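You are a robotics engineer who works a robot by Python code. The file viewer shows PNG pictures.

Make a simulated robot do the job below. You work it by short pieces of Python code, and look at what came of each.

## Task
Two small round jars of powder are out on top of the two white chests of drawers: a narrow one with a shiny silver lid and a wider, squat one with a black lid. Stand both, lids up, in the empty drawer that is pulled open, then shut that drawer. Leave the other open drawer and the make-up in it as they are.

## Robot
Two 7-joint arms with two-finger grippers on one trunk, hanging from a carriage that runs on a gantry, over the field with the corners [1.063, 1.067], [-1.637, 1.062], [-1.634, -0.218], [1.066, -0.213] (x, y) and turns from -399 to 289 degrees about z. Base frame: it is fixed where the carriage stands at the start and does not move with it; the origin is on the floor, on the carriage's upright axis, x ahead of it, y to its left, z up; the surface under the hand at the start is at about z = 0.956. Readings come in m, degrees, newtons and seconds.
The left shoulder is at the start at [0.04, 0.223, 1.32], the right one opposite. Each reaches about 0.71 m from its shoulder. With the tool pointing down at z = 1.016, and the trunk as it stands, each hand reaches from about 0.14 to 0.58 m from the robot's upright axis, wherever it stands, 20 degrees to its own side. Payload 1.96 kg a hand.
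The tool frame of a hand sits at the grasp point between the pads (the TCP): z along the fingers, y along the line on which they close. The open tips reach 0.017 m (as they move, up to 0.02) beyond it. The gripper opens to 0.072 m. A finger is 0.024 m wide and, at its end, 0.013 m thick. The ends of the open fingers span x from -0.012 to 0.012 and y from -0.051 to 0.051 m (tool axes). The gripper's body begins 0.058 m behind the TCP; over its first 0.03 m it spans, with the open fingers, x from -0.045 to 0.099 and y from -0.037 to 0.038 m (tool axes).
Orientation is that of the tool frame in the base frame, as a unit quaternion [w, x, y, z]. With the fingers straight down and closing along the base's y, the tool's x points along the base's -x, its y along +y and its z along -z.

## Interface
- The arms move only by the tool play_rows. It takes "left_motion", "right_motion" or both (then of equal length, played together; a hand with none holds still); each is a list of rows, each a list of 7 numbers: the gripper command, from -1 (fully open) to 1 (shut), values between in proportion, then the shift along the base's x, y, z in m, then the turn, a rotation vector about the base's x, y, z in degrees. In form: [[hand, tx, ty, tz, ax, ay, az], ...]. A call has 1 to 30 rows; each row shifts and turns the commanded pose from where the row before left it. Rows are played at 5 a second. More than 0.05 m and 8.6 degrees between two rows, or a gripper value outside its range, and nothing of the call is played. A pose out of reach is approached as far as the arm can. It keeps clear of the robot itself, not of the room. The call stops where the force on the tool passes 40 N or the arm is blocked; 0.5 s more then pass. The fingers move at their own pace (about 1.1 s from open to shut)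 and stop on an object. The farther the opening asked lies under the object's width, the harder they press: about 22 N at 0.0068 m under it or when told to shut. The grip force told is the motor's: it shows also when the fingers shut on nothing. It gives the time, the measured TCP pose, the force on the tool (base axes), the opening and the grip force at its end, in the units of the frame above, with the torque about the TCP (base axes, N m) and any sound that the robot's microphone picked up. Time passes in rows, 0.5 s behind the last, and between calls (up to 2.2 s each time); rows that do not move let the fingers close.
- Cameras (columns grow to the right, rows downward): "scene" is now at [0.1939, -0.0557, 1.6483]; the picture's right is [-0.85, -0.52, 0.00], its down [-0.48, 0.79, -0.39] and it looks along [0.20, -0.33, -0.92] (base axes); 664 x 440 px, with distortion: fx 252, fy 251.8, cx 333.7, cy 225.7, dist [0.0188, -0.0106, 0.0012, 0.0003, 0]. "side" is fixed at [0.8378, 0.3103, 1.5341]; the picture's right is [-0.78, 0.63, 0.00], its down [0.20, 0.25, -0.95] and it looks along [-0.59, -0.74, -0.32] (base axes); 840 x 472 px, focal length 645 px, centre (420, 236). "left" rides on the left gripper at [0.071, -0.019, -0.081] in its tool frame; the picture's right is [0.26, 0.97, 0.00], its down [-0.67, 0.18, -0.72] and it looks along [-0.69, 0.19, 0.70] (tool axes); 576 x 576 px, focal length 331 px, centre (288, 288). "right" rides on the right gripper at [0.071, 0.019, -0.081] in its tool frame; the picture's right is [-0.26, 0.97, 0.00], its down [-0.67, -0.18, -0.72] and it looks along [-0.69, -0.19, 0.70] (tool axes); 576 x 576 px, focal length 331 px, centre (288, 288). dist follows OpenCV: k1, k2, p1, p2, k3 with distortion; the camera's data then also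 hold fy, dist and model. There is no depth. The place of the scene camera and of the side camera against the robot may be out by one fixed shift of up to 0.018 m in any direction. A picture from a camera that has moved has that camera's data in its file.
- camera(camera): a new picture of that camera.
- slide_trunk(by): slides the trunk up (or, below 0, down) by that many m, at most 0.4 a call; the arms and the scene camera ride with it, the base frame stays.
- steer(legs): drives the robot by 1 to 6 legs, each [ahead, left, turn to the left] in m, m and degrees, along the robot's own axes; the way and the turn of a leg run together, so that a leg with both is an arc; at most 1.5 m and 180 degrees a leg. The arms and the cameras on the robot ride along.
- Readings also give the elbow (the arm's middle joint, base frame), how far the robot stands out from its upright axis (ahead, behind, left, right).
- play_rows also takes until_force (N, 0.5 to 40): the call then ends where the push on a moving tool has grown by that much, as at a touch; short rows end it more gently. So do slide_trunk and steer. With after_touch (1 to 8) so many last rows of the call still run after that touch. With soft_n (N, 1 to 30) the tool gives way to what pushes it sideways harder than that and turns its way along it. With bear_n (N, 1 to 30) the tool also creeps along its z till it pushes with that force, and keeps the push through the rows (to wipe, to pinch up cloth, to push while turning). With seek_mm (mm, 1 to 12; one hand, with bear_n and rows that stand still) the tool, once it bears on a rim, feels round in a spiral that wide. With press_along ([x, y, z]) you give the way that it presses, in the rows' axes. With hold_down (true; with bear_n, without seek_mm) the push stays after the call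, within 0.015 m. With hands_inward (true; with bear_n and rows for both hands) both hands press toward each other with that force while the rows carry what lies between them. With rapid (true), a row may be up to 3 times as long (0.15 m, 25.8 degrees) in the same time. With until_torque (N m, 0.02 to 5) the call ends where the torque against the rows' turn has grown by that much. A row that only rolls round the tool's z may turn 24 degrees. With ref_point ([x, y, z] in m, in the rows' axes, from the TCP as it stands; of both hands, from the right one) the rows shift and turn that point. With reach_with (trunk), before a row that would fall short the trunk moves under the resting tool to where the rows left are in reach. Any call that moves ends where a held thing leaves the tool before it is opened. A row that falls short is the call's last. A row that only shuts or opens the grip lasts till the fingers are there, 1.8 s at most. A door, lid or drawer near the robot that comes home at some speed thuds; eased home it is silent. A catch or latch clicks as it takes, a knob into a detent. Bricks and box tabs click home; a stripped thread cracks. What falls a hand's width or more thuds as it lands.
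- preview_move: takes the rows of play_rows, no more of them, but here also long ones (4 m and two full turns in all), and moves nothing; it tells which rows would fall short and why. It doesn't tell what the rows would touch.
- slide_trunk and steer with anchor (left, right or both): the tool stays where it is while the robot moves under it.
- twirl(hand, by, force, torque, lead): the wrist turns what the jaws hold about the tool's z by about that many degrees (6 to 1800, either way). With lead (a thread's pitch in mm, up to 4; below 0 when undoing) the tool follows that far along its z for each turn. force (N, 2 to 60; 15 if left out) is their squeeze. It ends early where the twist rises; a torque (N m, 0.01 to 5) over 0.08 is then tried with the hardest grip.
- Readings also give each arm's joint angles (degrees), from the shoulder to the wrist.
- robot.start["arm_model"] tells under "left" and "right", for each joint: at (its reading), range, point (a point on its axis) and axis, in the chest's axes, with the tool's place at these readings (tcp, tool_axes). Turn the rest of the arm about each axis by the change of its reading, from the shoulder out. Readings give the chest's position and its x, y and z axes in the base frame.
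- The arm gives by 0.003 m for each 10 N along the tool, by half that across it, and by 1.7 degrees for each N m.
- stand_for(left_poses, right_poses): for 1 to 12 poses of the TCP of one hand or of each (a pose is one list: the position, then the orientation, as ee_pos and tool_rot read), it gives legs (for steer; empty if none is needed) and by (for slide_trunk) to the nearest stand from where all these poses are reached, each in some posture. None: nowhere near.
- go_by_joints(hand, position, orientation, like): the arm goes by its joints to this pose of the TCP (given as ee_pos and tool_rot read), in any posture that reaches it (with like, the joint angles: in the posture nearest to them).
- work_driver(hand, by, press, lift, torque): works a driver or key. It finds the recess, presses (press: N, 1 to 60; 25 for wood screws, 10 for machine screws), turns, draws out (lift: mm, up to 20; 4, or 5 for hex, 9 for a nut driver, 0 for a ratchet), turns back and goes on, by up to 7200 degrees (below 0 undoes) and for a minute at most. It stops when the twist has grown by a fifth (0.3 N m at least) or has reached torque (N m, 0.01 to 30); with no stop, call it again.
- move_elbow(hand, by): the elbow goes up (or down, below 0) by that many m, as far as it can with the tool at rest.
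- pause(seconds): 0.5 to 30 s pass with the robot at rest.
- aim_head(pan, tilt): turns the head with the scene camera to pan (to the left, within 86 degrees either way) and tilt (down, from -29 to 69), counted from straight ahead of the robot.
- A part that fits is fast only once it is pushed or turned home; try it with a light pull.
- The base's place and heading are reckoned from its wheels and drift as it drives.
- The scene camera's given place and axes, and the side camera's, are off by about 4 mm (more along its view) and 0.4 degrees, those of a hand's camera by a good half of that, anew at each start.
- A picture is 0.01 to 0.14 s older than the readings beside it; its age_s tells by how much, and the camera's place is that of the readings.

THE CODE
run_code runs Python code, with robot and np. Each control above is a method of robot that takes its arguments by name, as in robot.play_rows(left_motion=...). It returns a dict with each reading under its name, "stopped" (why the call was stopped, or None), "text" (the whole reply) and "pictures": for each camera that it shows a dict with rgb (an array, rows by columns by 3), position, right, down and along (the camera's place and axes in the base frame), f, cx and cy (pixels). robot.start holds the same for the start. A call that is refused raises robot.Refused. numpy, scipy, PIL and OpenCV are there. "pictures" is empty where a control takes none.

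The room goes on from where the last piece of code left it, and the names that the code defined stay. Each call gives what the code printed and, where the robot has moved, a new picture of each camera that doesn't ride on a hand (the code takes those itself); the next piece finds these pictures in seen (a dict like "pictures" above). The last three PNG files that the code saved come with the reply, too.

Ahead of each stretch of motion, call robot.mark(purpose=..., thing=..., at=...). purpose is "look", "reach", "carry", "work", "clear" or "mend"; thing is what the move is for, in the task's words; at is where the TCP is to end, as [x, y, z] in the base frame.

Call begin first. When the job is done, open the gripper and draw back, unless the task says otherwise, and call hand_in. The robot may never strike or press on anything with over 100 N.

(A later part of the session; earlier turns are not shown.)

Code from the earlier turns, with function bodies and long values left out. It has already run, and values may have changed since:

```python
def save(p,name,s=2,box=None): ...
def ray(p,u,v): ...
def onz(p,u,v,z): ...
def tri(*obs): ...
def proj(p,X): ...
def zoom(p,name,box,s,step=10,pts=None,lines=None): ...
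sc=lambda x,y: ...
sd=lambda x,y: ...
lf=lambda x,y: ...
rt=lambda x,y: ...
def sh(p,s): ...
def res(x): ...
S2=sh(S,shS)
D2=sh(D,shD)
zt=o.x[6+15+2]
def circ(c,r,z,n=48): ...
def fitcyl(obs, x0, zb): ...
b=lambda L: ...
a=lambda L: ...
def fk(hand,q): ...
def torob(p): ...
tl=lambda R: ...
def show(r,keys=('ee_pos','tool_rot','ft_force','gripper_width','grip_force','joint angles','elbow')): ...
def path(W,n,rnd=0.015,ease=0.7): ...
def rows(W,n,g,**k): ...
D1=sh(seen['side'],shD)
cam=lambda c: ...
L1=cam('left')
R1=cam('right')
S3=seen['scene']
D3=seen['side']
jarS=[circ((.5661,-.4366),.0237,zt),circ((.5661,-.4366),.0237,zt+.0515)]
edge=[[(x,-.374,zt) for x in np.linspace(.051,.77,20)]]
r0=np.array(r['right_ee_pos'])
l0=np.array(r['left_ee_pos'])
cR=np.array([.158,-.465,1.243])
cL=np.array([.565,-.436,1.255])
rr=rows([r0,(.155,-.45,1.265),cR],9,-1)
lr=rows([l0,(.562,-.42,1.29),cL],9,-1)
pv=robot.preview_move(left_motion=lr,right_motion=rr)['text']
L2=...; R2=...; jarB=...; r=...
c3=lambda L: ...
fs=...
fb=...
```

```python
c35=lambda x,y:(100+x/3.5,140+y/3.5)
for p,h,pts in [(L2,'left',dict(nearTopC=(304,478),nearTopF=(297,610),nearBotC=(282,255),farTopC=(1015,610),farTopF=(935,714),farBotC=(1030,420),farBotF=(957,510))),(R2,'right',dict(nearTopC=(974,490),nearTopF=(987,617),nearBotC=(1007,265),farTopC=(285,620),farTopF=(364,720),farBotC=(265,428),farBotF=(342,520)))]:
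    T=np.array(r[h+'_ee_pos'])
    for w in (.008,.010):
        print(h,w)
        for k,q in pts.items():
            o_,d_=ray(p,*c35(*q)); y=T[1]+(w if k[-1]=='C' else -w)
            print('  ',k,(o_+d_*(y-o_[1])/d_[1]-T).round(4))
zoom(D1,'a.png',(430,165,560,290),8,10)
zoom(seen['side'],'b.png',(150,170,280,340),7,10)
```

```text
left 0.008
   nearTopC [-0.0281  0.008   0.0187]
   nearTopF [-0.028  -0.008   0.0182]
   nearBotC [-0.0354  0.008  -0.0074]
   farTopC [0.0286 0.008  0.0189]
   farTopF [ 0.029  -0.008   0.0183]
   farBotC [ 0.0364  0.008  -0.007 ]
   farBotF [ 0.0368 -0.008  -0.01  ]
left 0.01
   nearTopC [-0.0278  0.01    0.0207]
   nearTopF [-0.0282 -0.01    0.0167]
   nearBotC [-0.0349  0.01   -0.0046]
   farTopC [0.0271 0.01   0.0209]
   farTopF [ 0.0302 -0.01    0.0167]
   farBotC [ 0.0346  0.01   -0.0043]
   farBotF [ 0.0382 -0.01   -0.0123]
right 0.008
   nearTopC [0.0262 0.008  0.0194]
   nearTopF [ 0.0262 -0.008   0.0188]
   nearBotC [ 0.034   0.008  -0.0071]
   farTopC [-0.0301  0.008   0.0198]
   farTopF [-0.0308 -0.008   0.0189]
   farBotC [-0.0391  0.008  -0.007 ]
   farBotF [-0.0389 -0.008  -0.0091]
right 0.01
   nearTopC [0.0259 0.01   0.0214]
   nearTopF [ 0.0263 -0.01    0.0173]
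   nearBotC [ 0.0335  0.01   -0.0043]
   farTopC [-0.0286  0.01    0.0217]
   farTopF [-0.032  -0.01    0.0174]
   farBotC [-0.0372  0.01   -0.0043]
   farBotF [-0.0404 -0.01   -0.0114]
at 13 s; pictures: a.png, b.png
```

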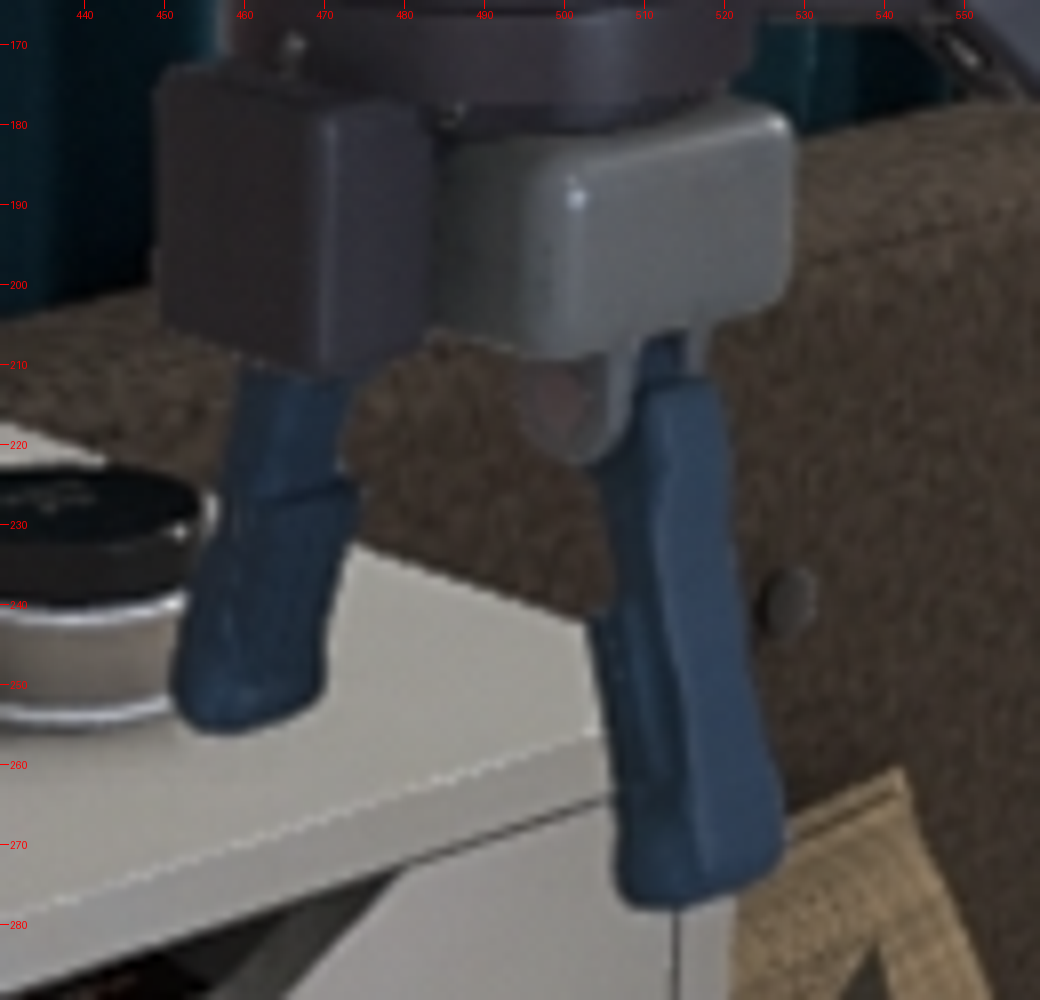

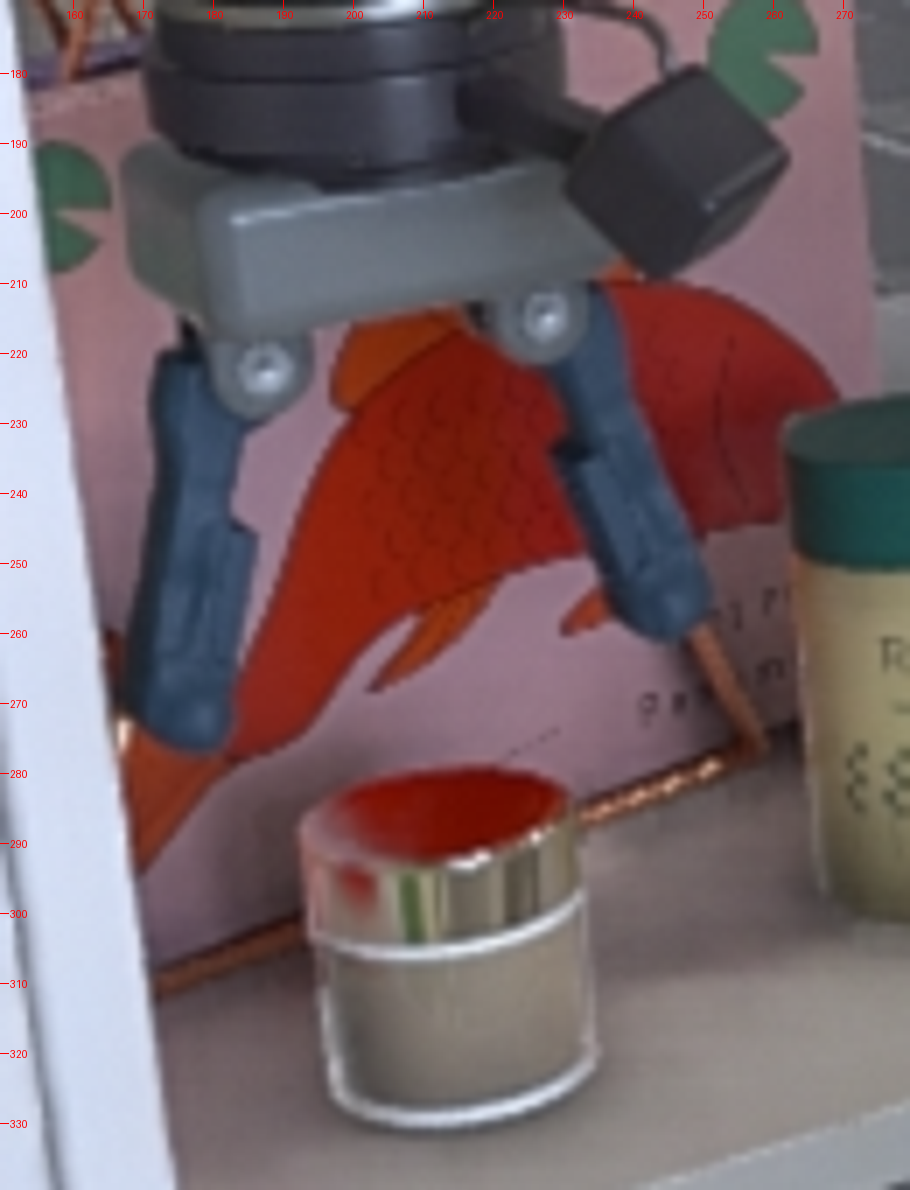

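```python
print(tri((R1,744/2,659/2),(R2,100+588/3,640/3)))
print(tri((R1,1054/2,707/2),(D2,*sd(468,188)[1:])),tri((R2,100+682/3,1038/3),(D2,*sd(730,117)[1:])))
print(tri((L1,611/2,561/2),(L2,100+555/3,609/3)))
zoom(R1,'a.png',(320,260,420,360),9,10,lines=[circ((.1585,-.4706),.0289,1.2),circ((.1585,-.4706),.028,zt)])
zoom(seen['side'],'b.png',(400,205,470,270),12,5,lines=[circ((.1645,-.4672),.0289,zt),circ((.1645,-.4672),.0289,zt+.0404)])
```

```text
(array([ 0.1576, -0.4733,  1.1968]), [0.0003, 0.0003])
(array([ 0.3303, -0.6229,  1.1565]), [0.0004, 0.0004]) (array([ 0.145 , -0.6377,  1.1559]), [0.0008, 0.0008])
(array([ 0.5649, -0.4354,  1.2146]), [0.0001, 0.0001])
at 13 s; pictures: a.png, b.png
```

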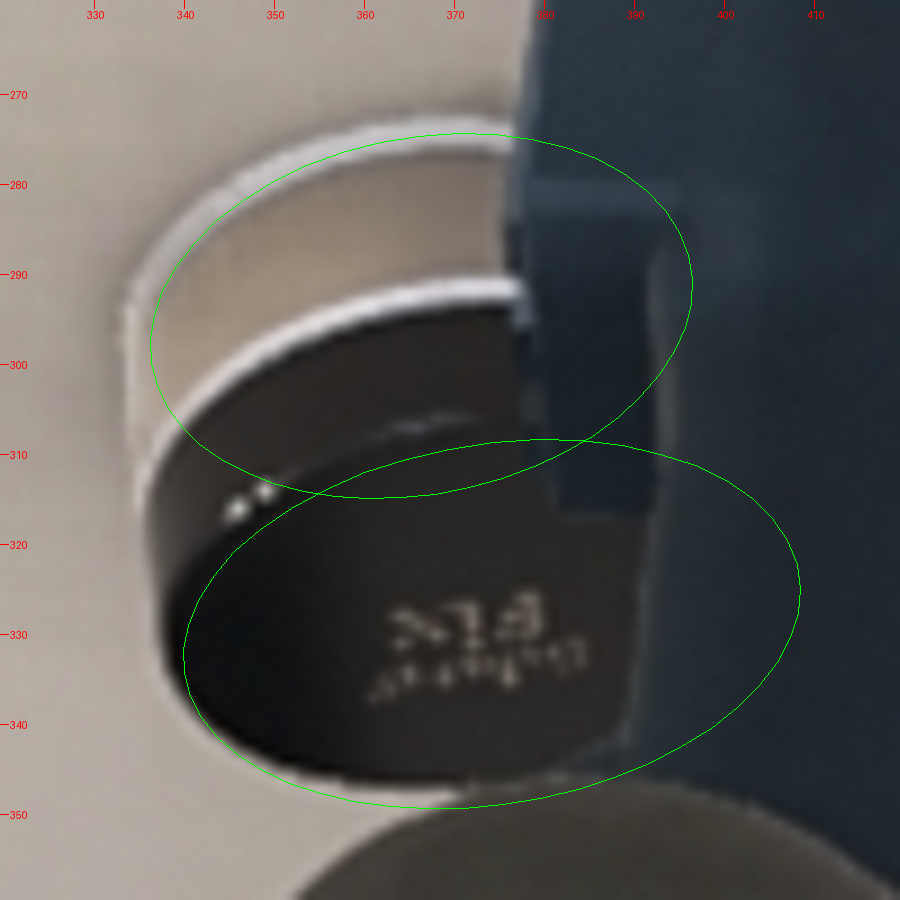

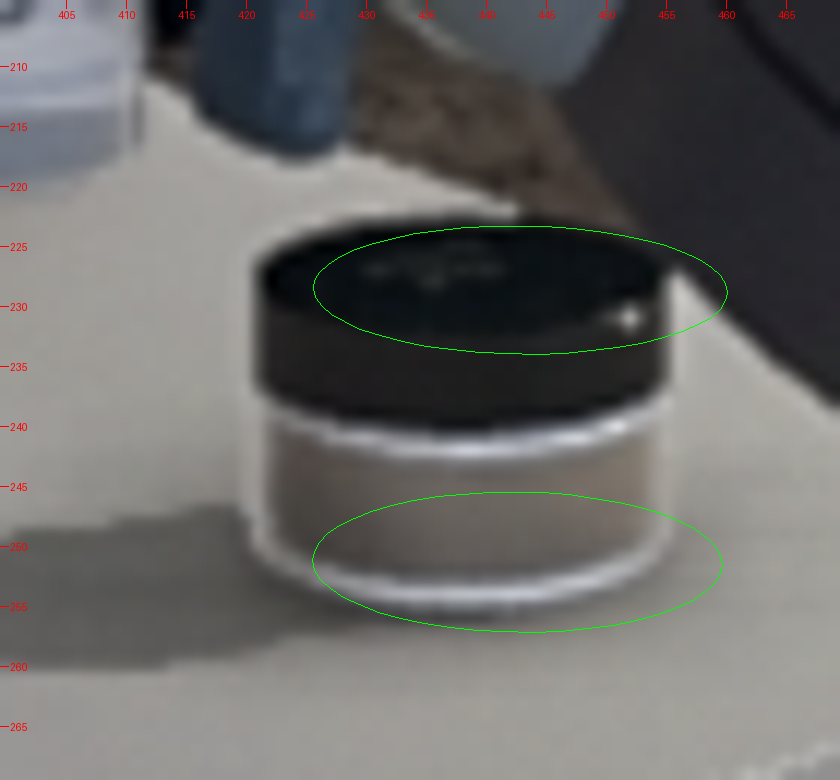

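```python
gR=np.array([.1607,-.4725,1.190]);gL=np.array([.5655,-.4395,1.186])
rr=rows([cR,(gR[0],gR[1],1.222),gR],6,-1,rnd=.005); lr=rows([cL,(gL[0],gL[1],1.235),gL],6,-1,rnd=.005)
robot.mark(purpose='reach',thing='the jar with the black lid (right hand) and the jar with the silver lid (left hand)',at=gR.tolist())
r=robot.play_rows(left_motion=lr,right_motion=rr); show(r); cR=gR.copy();cL=gL.copy()
L3=cam('left');R3=cam('right')
zoom(L3,'left.png',(100,100,460,460),3,20,lines=[circ((.5661,-.4397),.0234,1.2104)])
zoom(R3,'right.png',(100,100,460,460),3,20,lines=[circ((.1581,-.4722),.0295,1.1974)])
```

```text
stopped: None clock 14.4 base [0.2817, 0.0556, -89.9] chest [0.28, 0.0581, 1.4283]
left {'ee_pos': [0.5669, -0.4412, 1.1861], 'tool_rot': [0.0, 0.708, 0.706, 0.0], 'ft_force': [-0.2, 0.0, -0.3], 'gripper_width': 0.0721, 'grip_force': 0.0, 'joint angles': [113.4, 17.6, 23.1, 65.4, 39.7, -42.6, -35.7], 'elbow': [0.5704, -0.2228, 1.5047]}
right {'ee_pos': [0.1609, -0.4712, 1.1887], 'tool_rot': [0.001, 0.708, 0.706, 0.0], 'ft_force': [-0.3, -0.1, -0.5], 'gripper_width': 0.0722, 'grip_force': 0.1, 'joint angles': [109.1, -11.4, 3.8, 51.3, -0.3, -57.4, 12.2], 'elbow': [0.1109, -0.2311, 1.4856]}
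at 14 s; pictures: scene, side, left.png, right.png
```

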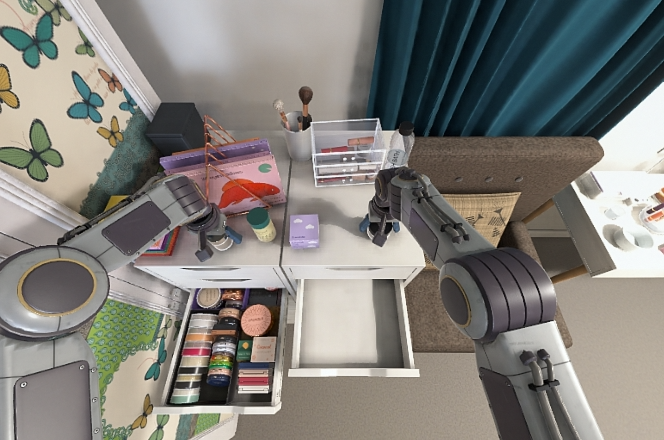

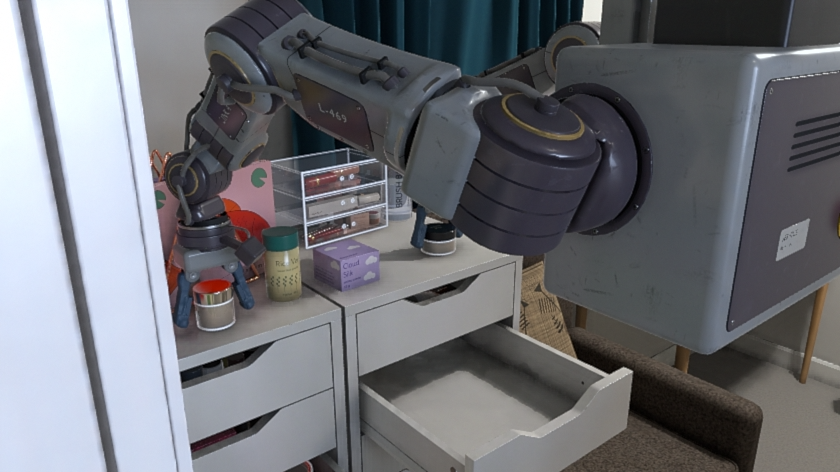

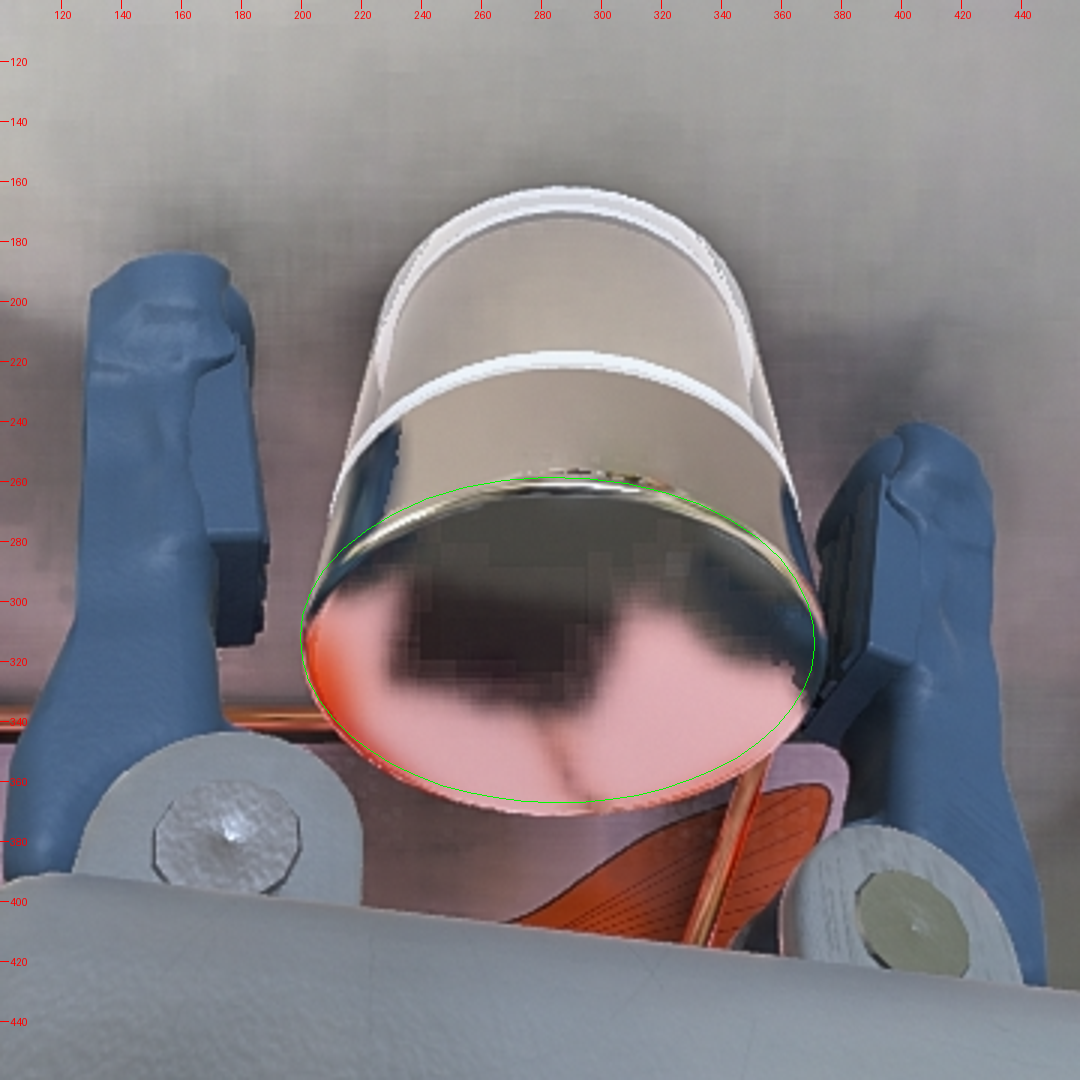

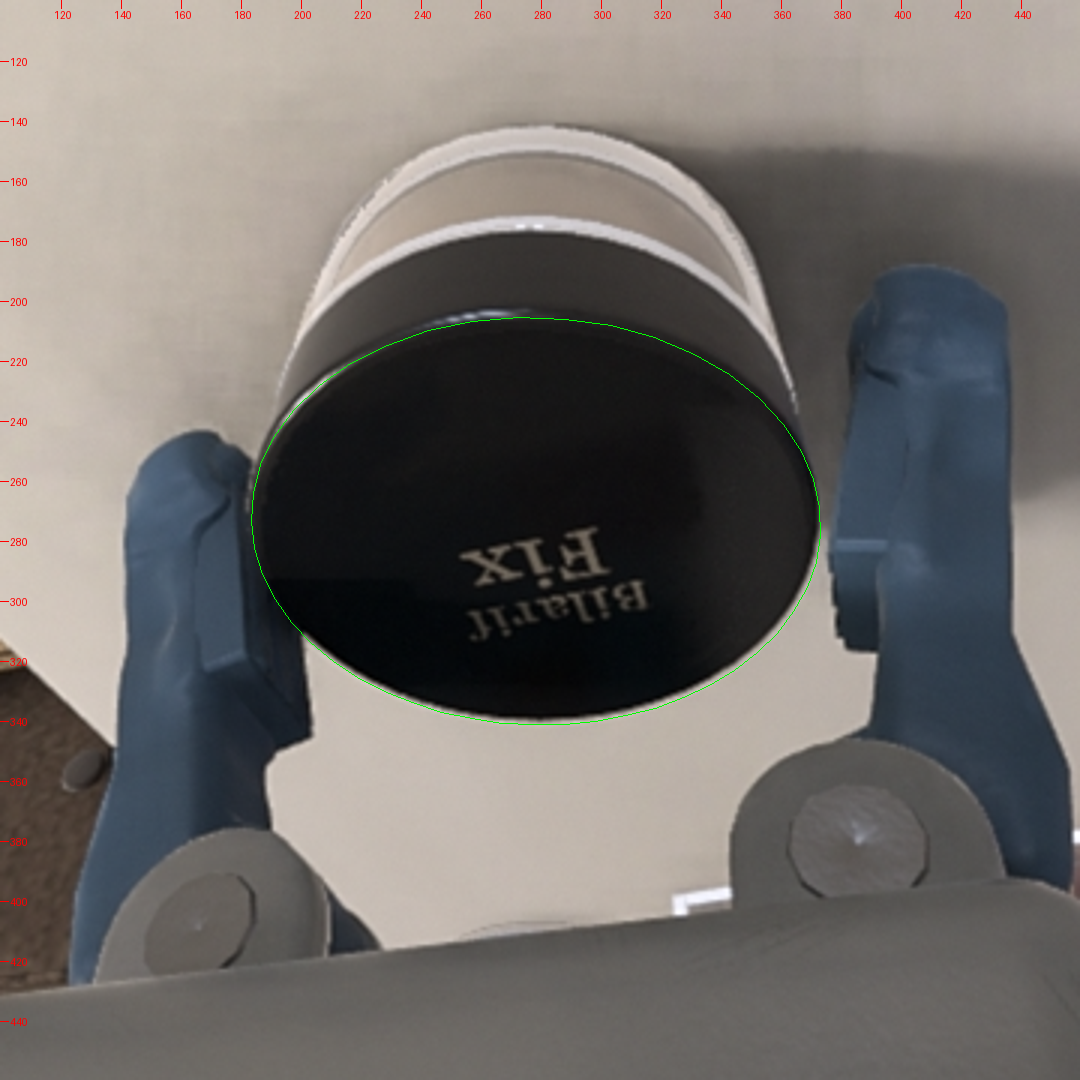

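```python
z=[[1,0,0,0,0,0,0]]
r=robot.play_rows(left_motion=z,right_motion=z); show(r,('ee_pos','ft_force','gripper_width','grip_force'))
L3=cam('left');R3=cam('right')
zoom(L3,'left.png',(100,100,460,460),2.5,20,lines=[circ((.5661,-.4397),.0234,1.2104)])
zoom(R3,'right.png',(100,100,460,460),2.5,20,lines=[circ((.1581,-.4722),.0295,1.1974)])
pR=np.array([.160,-.275,gR[2]-.201+.008]);pL=np.array([.300,-.275,gL[2]-.202+.008])
n=20
rr=rows([cR,cR+[0,.003,.04],(.16,-.30,1.232),(.16,-.275,1.2),pR],n,1,rnd=.012)
lr=rows([cL,cL+[0,.003,.04],(.535,-.335,1.23),(.31,-.275,1.17),(pL[0],pL[1],1.09),pL],n,1,rnd=.015)
print(robot.preview_move(left_motion=lr,right_motion=rr)['text'],np.linalg.norm(np.array(lr)[:,1:4],axis=1).max())
print(np.c_[cL+np.cumsum(np.array(lr)[:,1:4],0),cR+np.cumsum(np.array(rr)[:,1:4],0)].round(3))
```

```text
stopped: None clock 15.8 base [0.2817, 0.0556, -89.9] chest [0.28, 0.0581, 1.4283]
left {'ee_pos': [0.5668, -0.4412, 1.186], 'ft_force': [-0.2, 0.2, 0.1], 'gripper_width': 0.0539, 'grip_force': 22.2}
right {'ee_pos': [0.161, -0.4712, 1.1885], 'ft_force': [0.0, -0.5, 0.5], 'gripper_width': 0.0665, 'grip_force': 21.4}
every row is in reach 0.039428386368913014
[[ 0.565 -0.439  1.197  0.161 -0.472  1.199]
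 [ 0.565 -0.436  1.211  0.161 -0.471  1.211]
 [ 0.563 -0.427  1.223  0.161 -0.466  1.224]
 [ 0.556 -0.406  1.227  0.161 -0.452  1.23 ]
 [ 0.548 -0.379  1.228  0.161 -0.429  1.23 ]
 [ 0.538 -0.349  1.229  0.16  -0.403  1.231]
 [ 0.515 -0.33   1.225  0.16  -0.375  1.231]
 [ 0.48  -0.32   1.215  0.16  -0.346  1.231]
 [ 0.444 -0.311  1.206  0.16  -0.315  1.231]
 [ 0.407 -0.301  1.196  0.16  -0.29   1.218]
 [ 0.37  -0.291  1.186  0.16  -0.276  1.192]
 [ 0.334 -0.282  1.176  0.16  -0.275  1.161]
 [ 0.31  -0.275  1.157  0.16  -0.275  1.131]
 [ 0.304 -0.275  1.124  0.16  -0.275  1.103]
 [ 0.301 -0.275  1.092  0.16  -0.275  1.077]
 [ 0.3   -0.275  1.064  0.16  -0.275  1.054]
 [ 0.3   -0.275  1.039  0.16  -0.275  1.035]
 [ 0.3   -0.275  1.019  0.16  -0.275  1.018]
 [ 0.3   -0.275  1.003  0.16  -0.275  1.006]
 [ 0.3   -0.275  0.992  0.16  -0.275  0.997]]
at 16 s; pictures: scene, side, left.png, right.png
```

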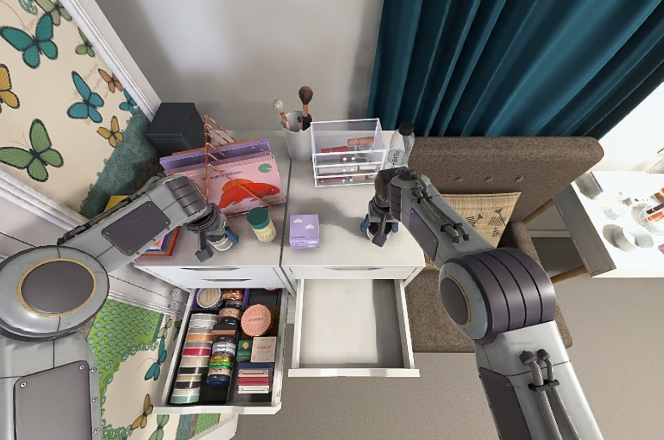

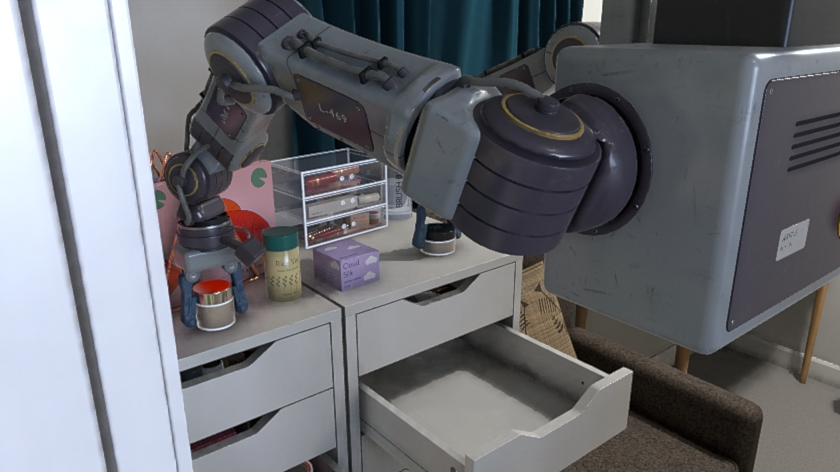

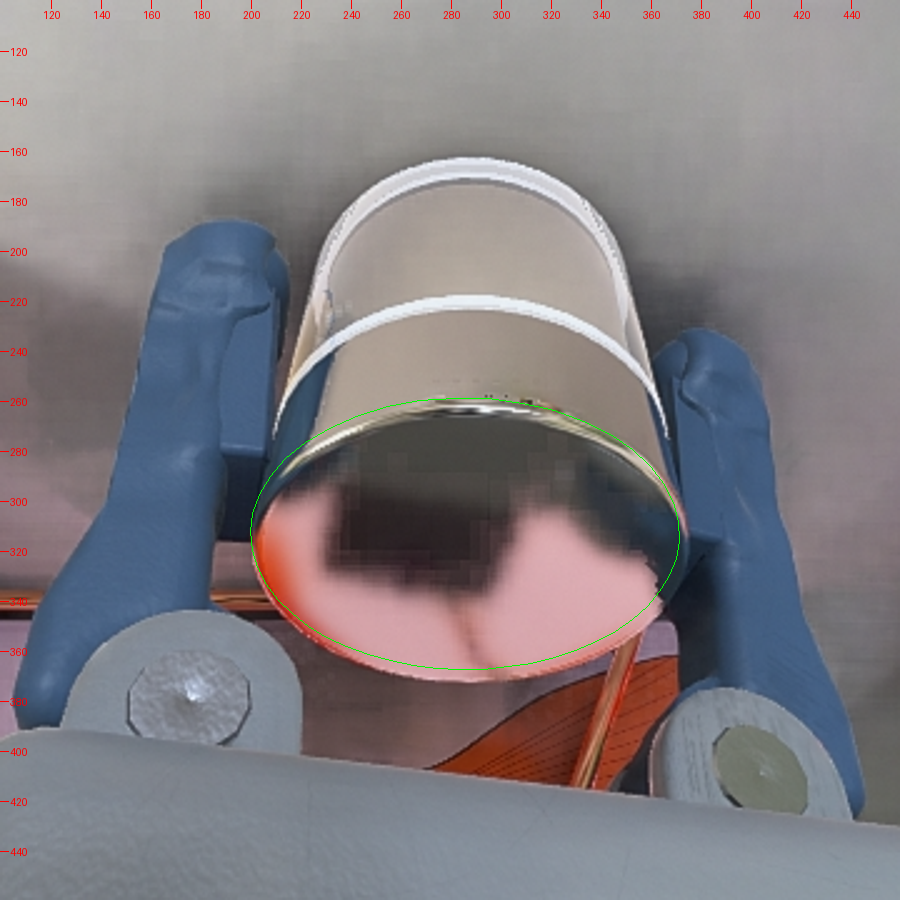

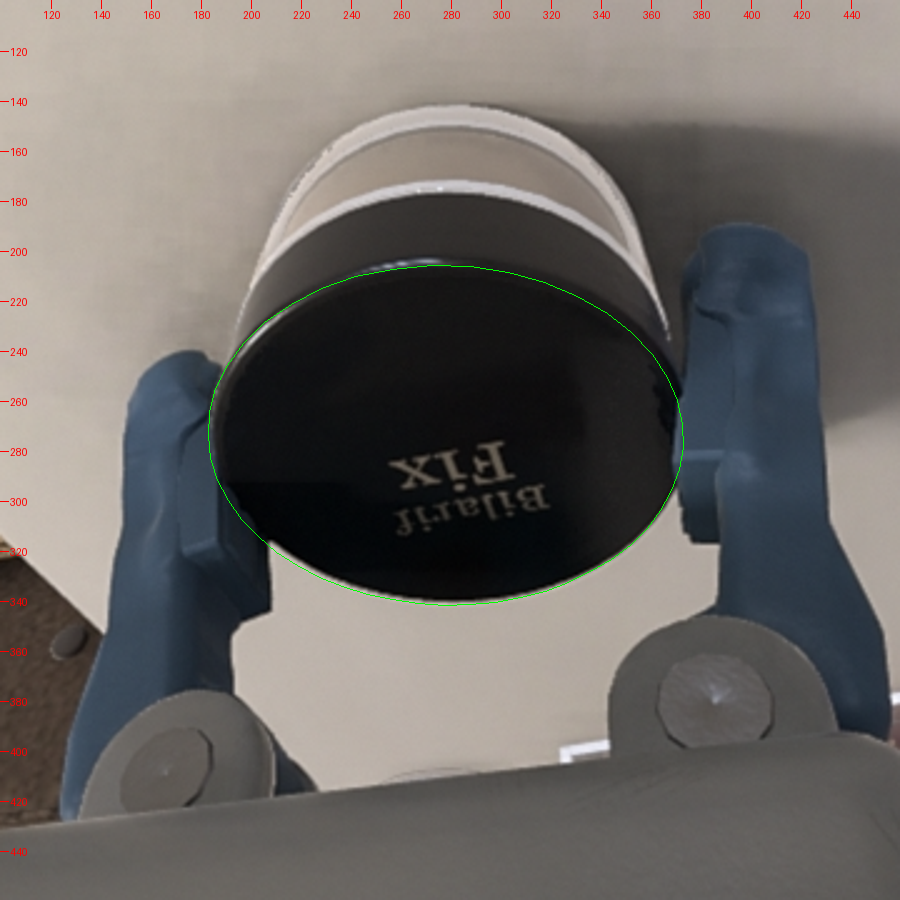

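```python
robot.mark(purpose='carry',thing='both jars of powder, into the empty drawer',at=[0.160,-0.275,0.988])
r=robot.play_rows(left_motion=lr,right_motion=rr); show(r)
if r['stopped'] is None: cR=pR.copy();cL=pL.copy()
L4=cam('left');R4=cam('right')
zoom(L4,'left.png',(100,100,460,460),2.5,20)
zoom(R4,'right.png',(100,100,460,460),2.5,20)
zoom(cam('side'),'b.png',(340,280,640,472),4,20)
```

```text
stopped: None clock 20.4 base [0.2817, 0.0556, -89.9] chest [0.2805, 0.0574, 1.4274]
left {'ee_pos': [0.3001, -0.273, 0.9914], 'tool_rot': [0.001, 0.708, 0.706, -0.001], 'ft_force': [-0.1, 0.4, -1.0], 'gripper_width': 0.0539, 'grip_force': 21.8, 'joint angles': [86.8, -12.5, 36.8, 77.7, 37.7, -6.6, 5.0], 'elbow': [0.4281, -0.23, 1.3901]}
right {'ee_pos': [0.1596, -0.2742, 0.9975], 'tool_rot': [0.001, 0.707, 0.707, 0.0], 'ft_force': [-0.3, 0.3, -0.7], 'gripper_width': 0.0665, 'grip_force': 21.0, 'joint angles': [98.4, -11.4, 12.1, 94.5, 10.3, -3.9, 12.3], 'elbow': [0.1123, -0.2352, 1.4397]}
at 20 s; pictures: scene, side, left.png, right.png, b.png
```

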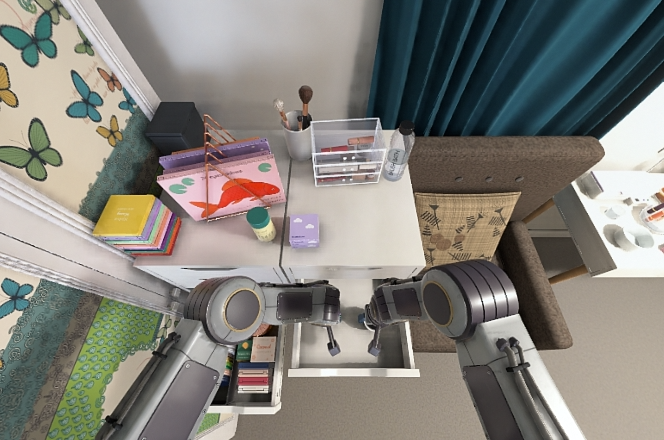

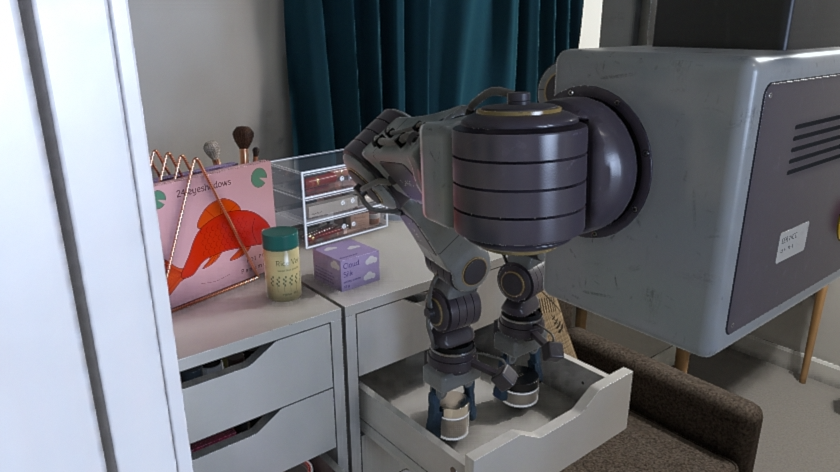

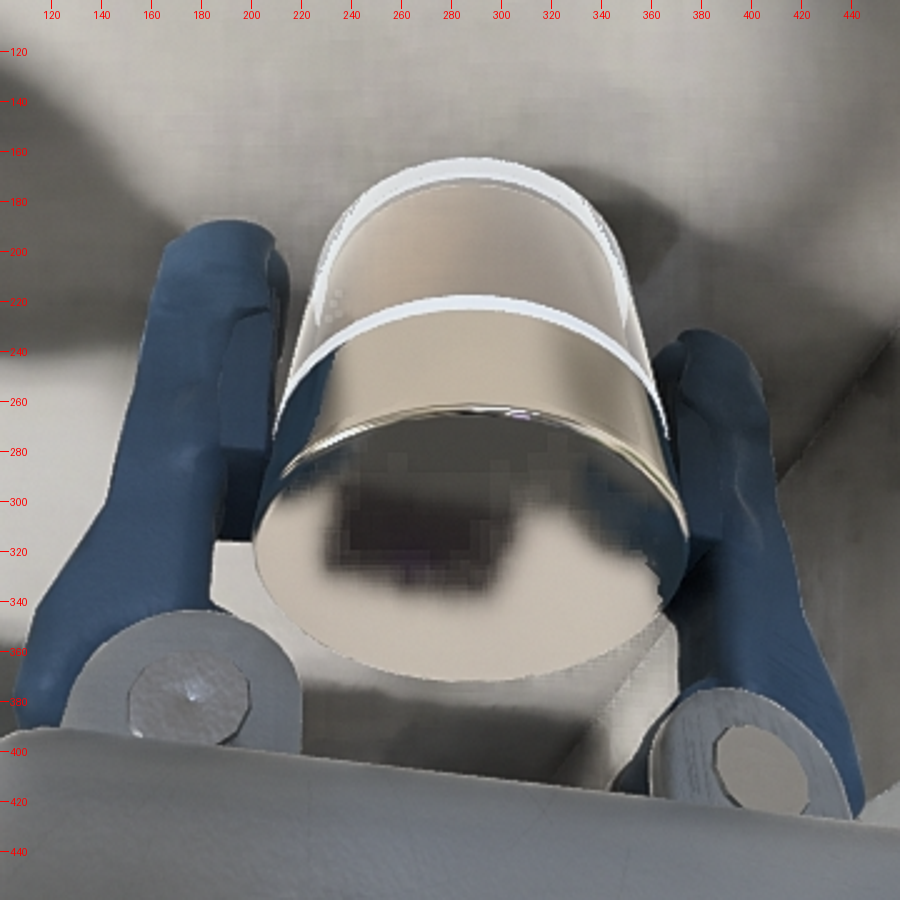

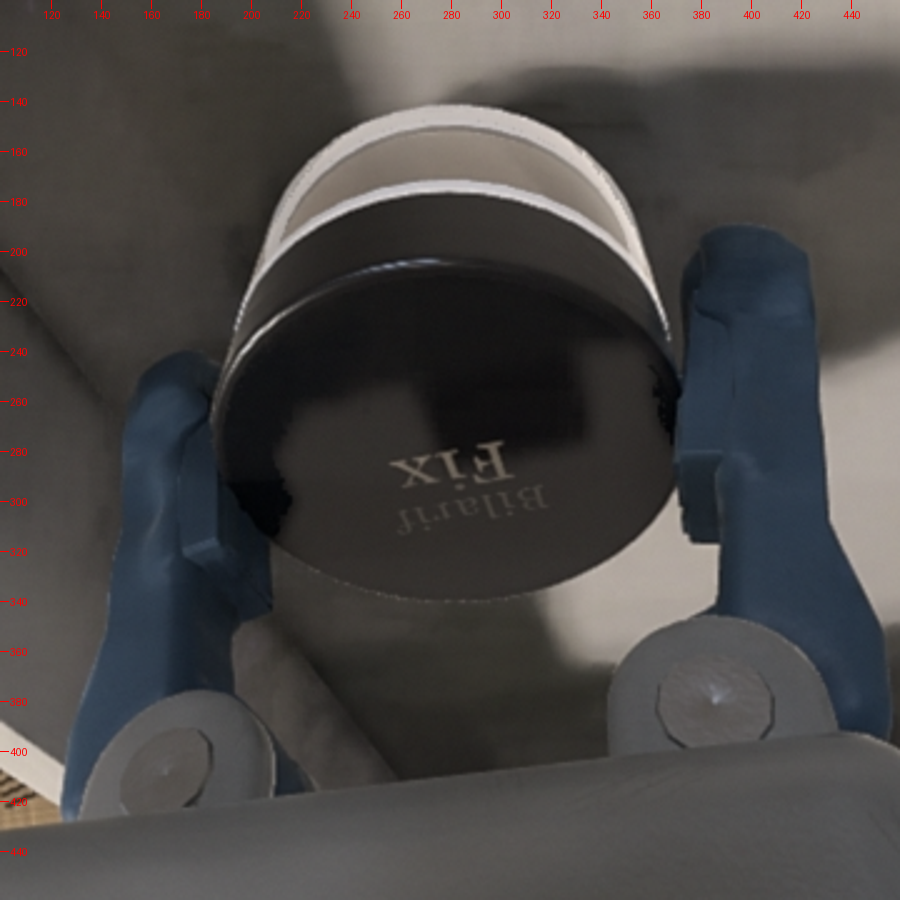

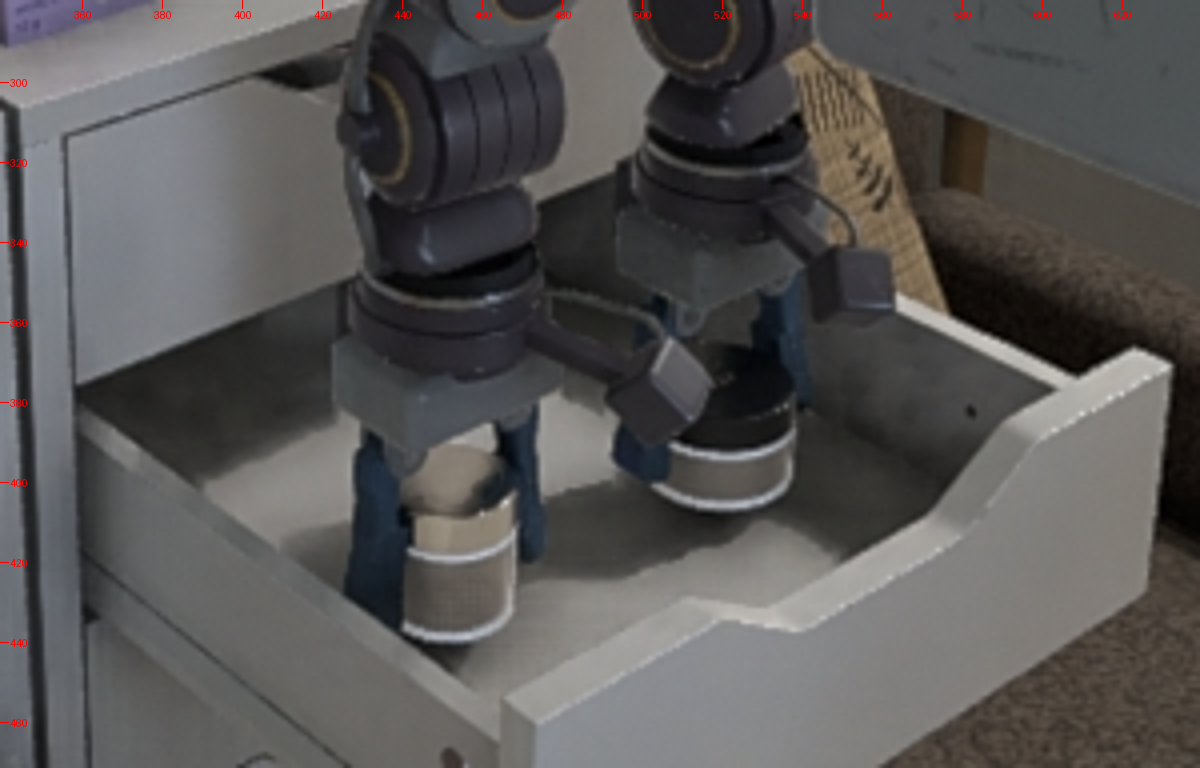

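```python
lr=[[1,0,0,-d,0,0,0] for d in [.0025,.0025]+[.0015]*7]
rr=[[1,0,0,-d,0,0,0] for d in [.0045,.004]+[.0015]*7]
r=robot.play_rows(left_motion=lr,right_motion=rr,until_force=3); print(r['text'])
```

```text
clock: 22.1
left_ee_pos: [0.3003, -0.2751, 0.9847]
left_tool_rot: [0.0, 0.708, 0.706, 0.0]
left_ft_force: [-0.6, 0.5, -1.3]
left_moment: [0.01, 0.01, -0.03]
left_gripper_width: 0.0539
left_grip_force: 21.3
left_joint angles: [85.2, -13.1, 35.9, 75.5, 37.2, -6.9, 4.4]
left_elbow: [0.4257, -0.2288, 1.3863]
right_ee_pos: [0.1598, -0.2756, 0.9848]
right_tool_rot: [0.001, 0.707, 0.707, 0.0]
right_ft_force: [0.2, 0.1, -0.4]
right_moment: [0.01, 0.02, 0.02]
right_gripper_width: 0.0665
right_grip_force: 21.6
right_joint angles: [95.9, -11.6, 11.5, 91.9, 10.2, -3.9, 12.0]
right_elbow: [0.1146, -0.2383, 1.4283]
left joints allow a turn about the tool's z of: [190.0, -240.0]
right joints allow a turn about the tool's z of: [210.0, -190.0]
trunk travel left (down, up): [-0.831, 0.009]
robot x, y, heading: [0.2817, 0.0556, -89.9]
stands out: [0.378, 0.094, 0.284, 0.283]
chest position: [0.2806, 0.0574, 1.4274]
chest axes: [[-0.001, -1.0, 0.0], [1.0, -0.001, 0.0], [0.0, 0.0, 1.0]]
head pan, tilt: [0.0, 61.9]
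stopped in row 6 (right hand): the force on the tool changed by as much as was asked; the commanded pose now lies on the row's line, as far along as the tool got
at 22 s; pictures: scene, side
```

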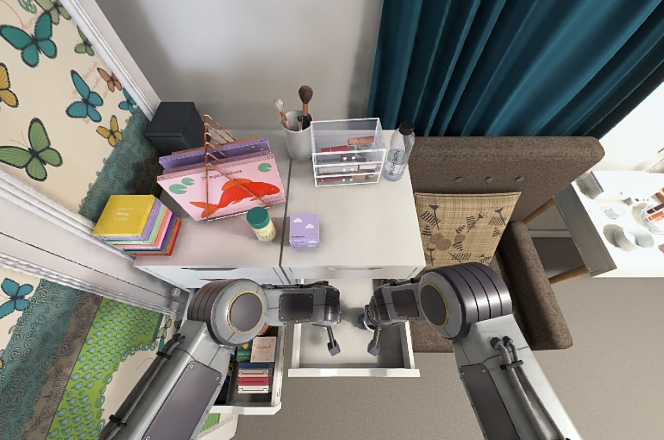

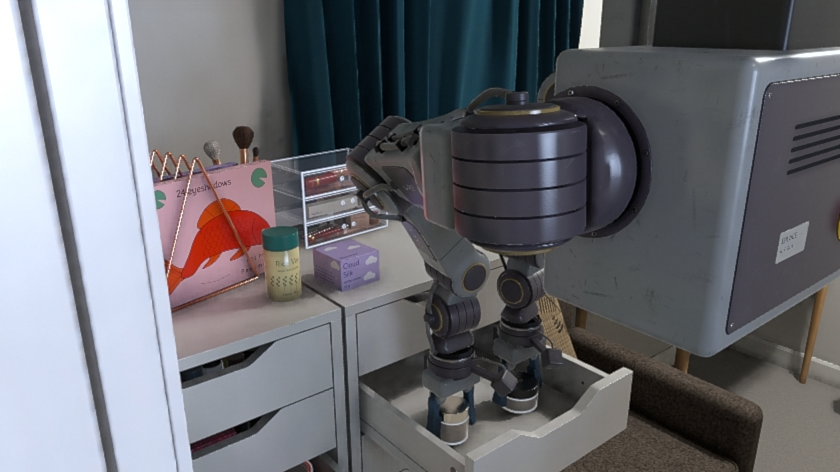

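```python
r=robot.play_rows(left_motion=[[1,0,0,-.0015,0,0,0]]*5,until_force=3); show(r)
r0=np.array(r['right_ee_pos']);l0=np.array(r['left_ee_pos'])
S4=seen['scene']
# drawer front in the present frame, scene camera shift re-fitted on the chest edge
e=onz(S3,140+563/4,170+384/4,1.158); print('gap corner by scene',e); s3=np.array([.414,-.376,1.158])-e
S3s=sh(S3,s3)
for q in [(593,826),(1118,827),(595,798),(1114,797)]: print(onz(S3s,140+q[0]/4,170+q[1]/4,1.041))
for q in [(805,632),(963,535),(722,622),(1040,440),(1146,592)]:
    o_,d_=ray(D2,340+q[0]/4,280+q[1]/4); print('front face',(o_+d_*(-.1355-o_[1])/d_[1]).round(4))
```

```text
stopped: stopped in row 5 (left hand): the force on the tool changed by as much as was asked; the commanded pose now lies on the row's line, as far along as the tool got clock 23.5 base [0.2817, 0.0556, -89.9] chest [0.2806, 0.0574, 1.4273]
left {'ee_pos': [0.3013, -0.275, 0.9816], 'tool_rot': [0.0, 0.708, 0.706, 0.0], 'ft_force': [1.0, 0.1, 0.7], 'gripper_width': 0.0539, 'grip_force': 21.2, 'joint angles': [84.6, -13.3, 35.6, 74.8, 36.9, -6.9, 4.2], 'elbow': [0.4281, -0.2291, 1.3805]}
right {'ee_pos': [0.1598, -0.2755, 0.9848], 'tool_rot': [0.001, 0.707, 0.707, 0.0], 'ft_force': [0.3, -0.3, 0.0], 'gripper_width': 0.0665, 'grip_force': 21.1, 'joint angles': [95.9, -11.6, 11.5, 91.9, 10.2, -3.9, 12.0], 'elbow': [0.1146, -0.2383, 1.4283]}
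gap corner by scene [ 0.41230063 -0.38451284  1.158     ]
[ 0.393135  -0.1334628  1.041    ]
[ 0.07113856 -0.13272695  1.041     ]
[ 0.39315473 -0.14828222  1.041     ]
[ 0.0709756  -0.14860785  1.041     ]
front face [ 0.2677 -0.1355  1.0182]
front face [ 0.187  -0.1355  1.0206]
front face [ 0.3085 -0.1355  1.0404]
front face [ 0.1473 -0.1355  1.0423]
front face [ 0.0677 -0.1355  0.9449]
at 24 s; pictures: scene, side
```

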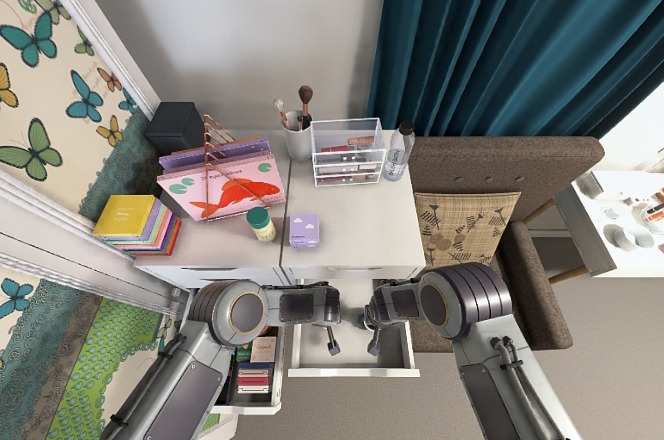

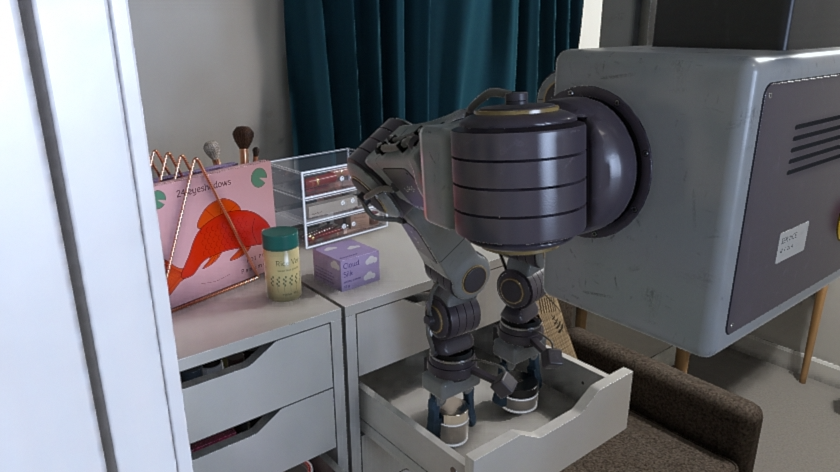

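```python
n=17
sR=np.array([.225,-.102,.997])
WR=[[*r0,0,0,0],[r0[0],r0[1],1.078,0,0,0],[.222,-.10,1.072,-4,0,0],[*sR,-18,0,0]]
g=[-1]*6+[1]*(n-6)
rr=rows(WR,n,g,rnd=.012)
lr=rows([l0,(l0[0],l0[1],1.09),(.48,-.24,1.19)],n,-1,rnd=.012)
print(np.c_[l0+np.cumsum(np.array(lr)[:,1:4],0),r0+np.cumsum(np.array(rr)[:,1:4],0),np.cumsum(np.array(rr)[:,4])].round(3))
pv=robot.preview_move(left_motion=lr+[[-1,0,0,0,0,0,0]]*2,right_motion=rr+[[1,0,-.2,0,-24,0,0],[1,0,-.065,0,0,0,0]])['text'];print(pv)
if pv.startswith('every'):
    robot.mark(purpose='clear',thing='both jars of powder',at=[float(r0[0]),float(r0[1]),1.07])
    z=[[-1,0,0,0,0,0,0]]
    r=robot.play_rows(left_motion=z,right_motion=z); show(r,('ee_pos','gripper_width'))
    if r['left_gripper_width']>.07 and r['right_gripper_width']>.07:
        robot.mark(purpose='reach',thing='the front of the drawer that holds the jars',at=sR.tolist())
        r=robot.play_rows(left_motion=lr,right_motion=rr); show(r)
        R5=cam('right'); zoom(R5,'right.png',(0,0,576,576),1.6,50)
        zoom(cam('side'),'b.png',(340,280,680,472),4,20)
        zoom(cam('scene'),'a.png',(140,170,450,420),4,20)
```

```text
[[  0.301  -0.275   0.989   0.16   -0.276   0.993   0.   ]
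 [  0.301  -0.275   1.      0.16   -0.276   1.006   0.   ]
 [  0.301  -0.275   1.015   0.16   -0.276   1.022   0.   ]
 [  0.301  -0.275   1.033   0.16   -0.275   1.042  -0.   ]
 [  0.301  -0.275   1.053   0.16   -0.275   1.064  -0.02 ]
 [  0.302  -0.275   1.076   0.164  -0.262   1.077  -0.3  ]
 [  0.312  -0.273   1.095   0.173  -0.237   1.077  -0.875]
 [  0.333  -0.269   1.108   0.183  -0.21    1.076  -1.492]
 [  0.355  -0.264   1.12    0.193  -0.183   1.075  -2.119]
 [  0.377  -0.26    1.133   0.202  -0.155   1.074  -2.736]
 [  0.398  -0.256   1.144   0.212  -0.129   1.073  -3.332]
 [  0.418  -0.252   1.155   0.219  -0.108   1.07   -4.299]
 [  0.436  -0.249   1.165   0.223  -0.101   1.054  -7.356]
 [  0.451  -0.246   1.174   0.224  -0.101   1.034 -11.035]
 [  0.464  -0.243   1.181   0.224  -0.101   1.018 -14.104]
 [  0.474  -0.241   1.186   0.225  -0.102   1.005 -16.439]
 [  0.48   -0.24    1.19    0.225  -0.102   0.997 -18.   ]]
every row is in reach
stopped: None clock 24.3 base [0.2817, 0.0556, -89.9] chest [0.2806, 0.0574, 1.4274]
left {'ee_pos': [0.3013, -0.275, 0.9816], 'gripper_width': 0.0722}
right {'ee_pos': [0.1598, -0.2755, 0.9848], 'gripper_width': 0.0719}
stopped: None clock 28.3 base [0.2817, 0.0556, -89.9] chest [0.2806, 0.0574, 1.4272]
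left {'ee_pos': [0.4795, -0.241, 1.1887], 'tool_rot': [0.0, 0.708, 0.706, -0.001], 'ft_force': [0.1, -0.5, -1.0], 'gripper_width': 0.0722, 'grip_force': 0.2, 'joint angles': [132.8, 30.3, 34.5, 131.2, 45.0, -9.7, -3.3], 'elbow': [0.6197, -0.1686, 1.5686]}
right {'ee_pos': [0.2234, -0.1022, 0.9997], 'tool_rot': [0.11, 0.699, 0.698, -0.111], 'ft_force': [0.9, -0.1, -0.1], 'gripper_width': 0.0, 'grip_force': 20.0, 'joint angles': [71.6, -19.5, 40.4, 114.1, 72.3, 45.0, 51.7], 'elbow': [0.1576, -0.2043, 1.3305]}
at 28 s; pictures: scene, side, right.png, b.png, a.png
```

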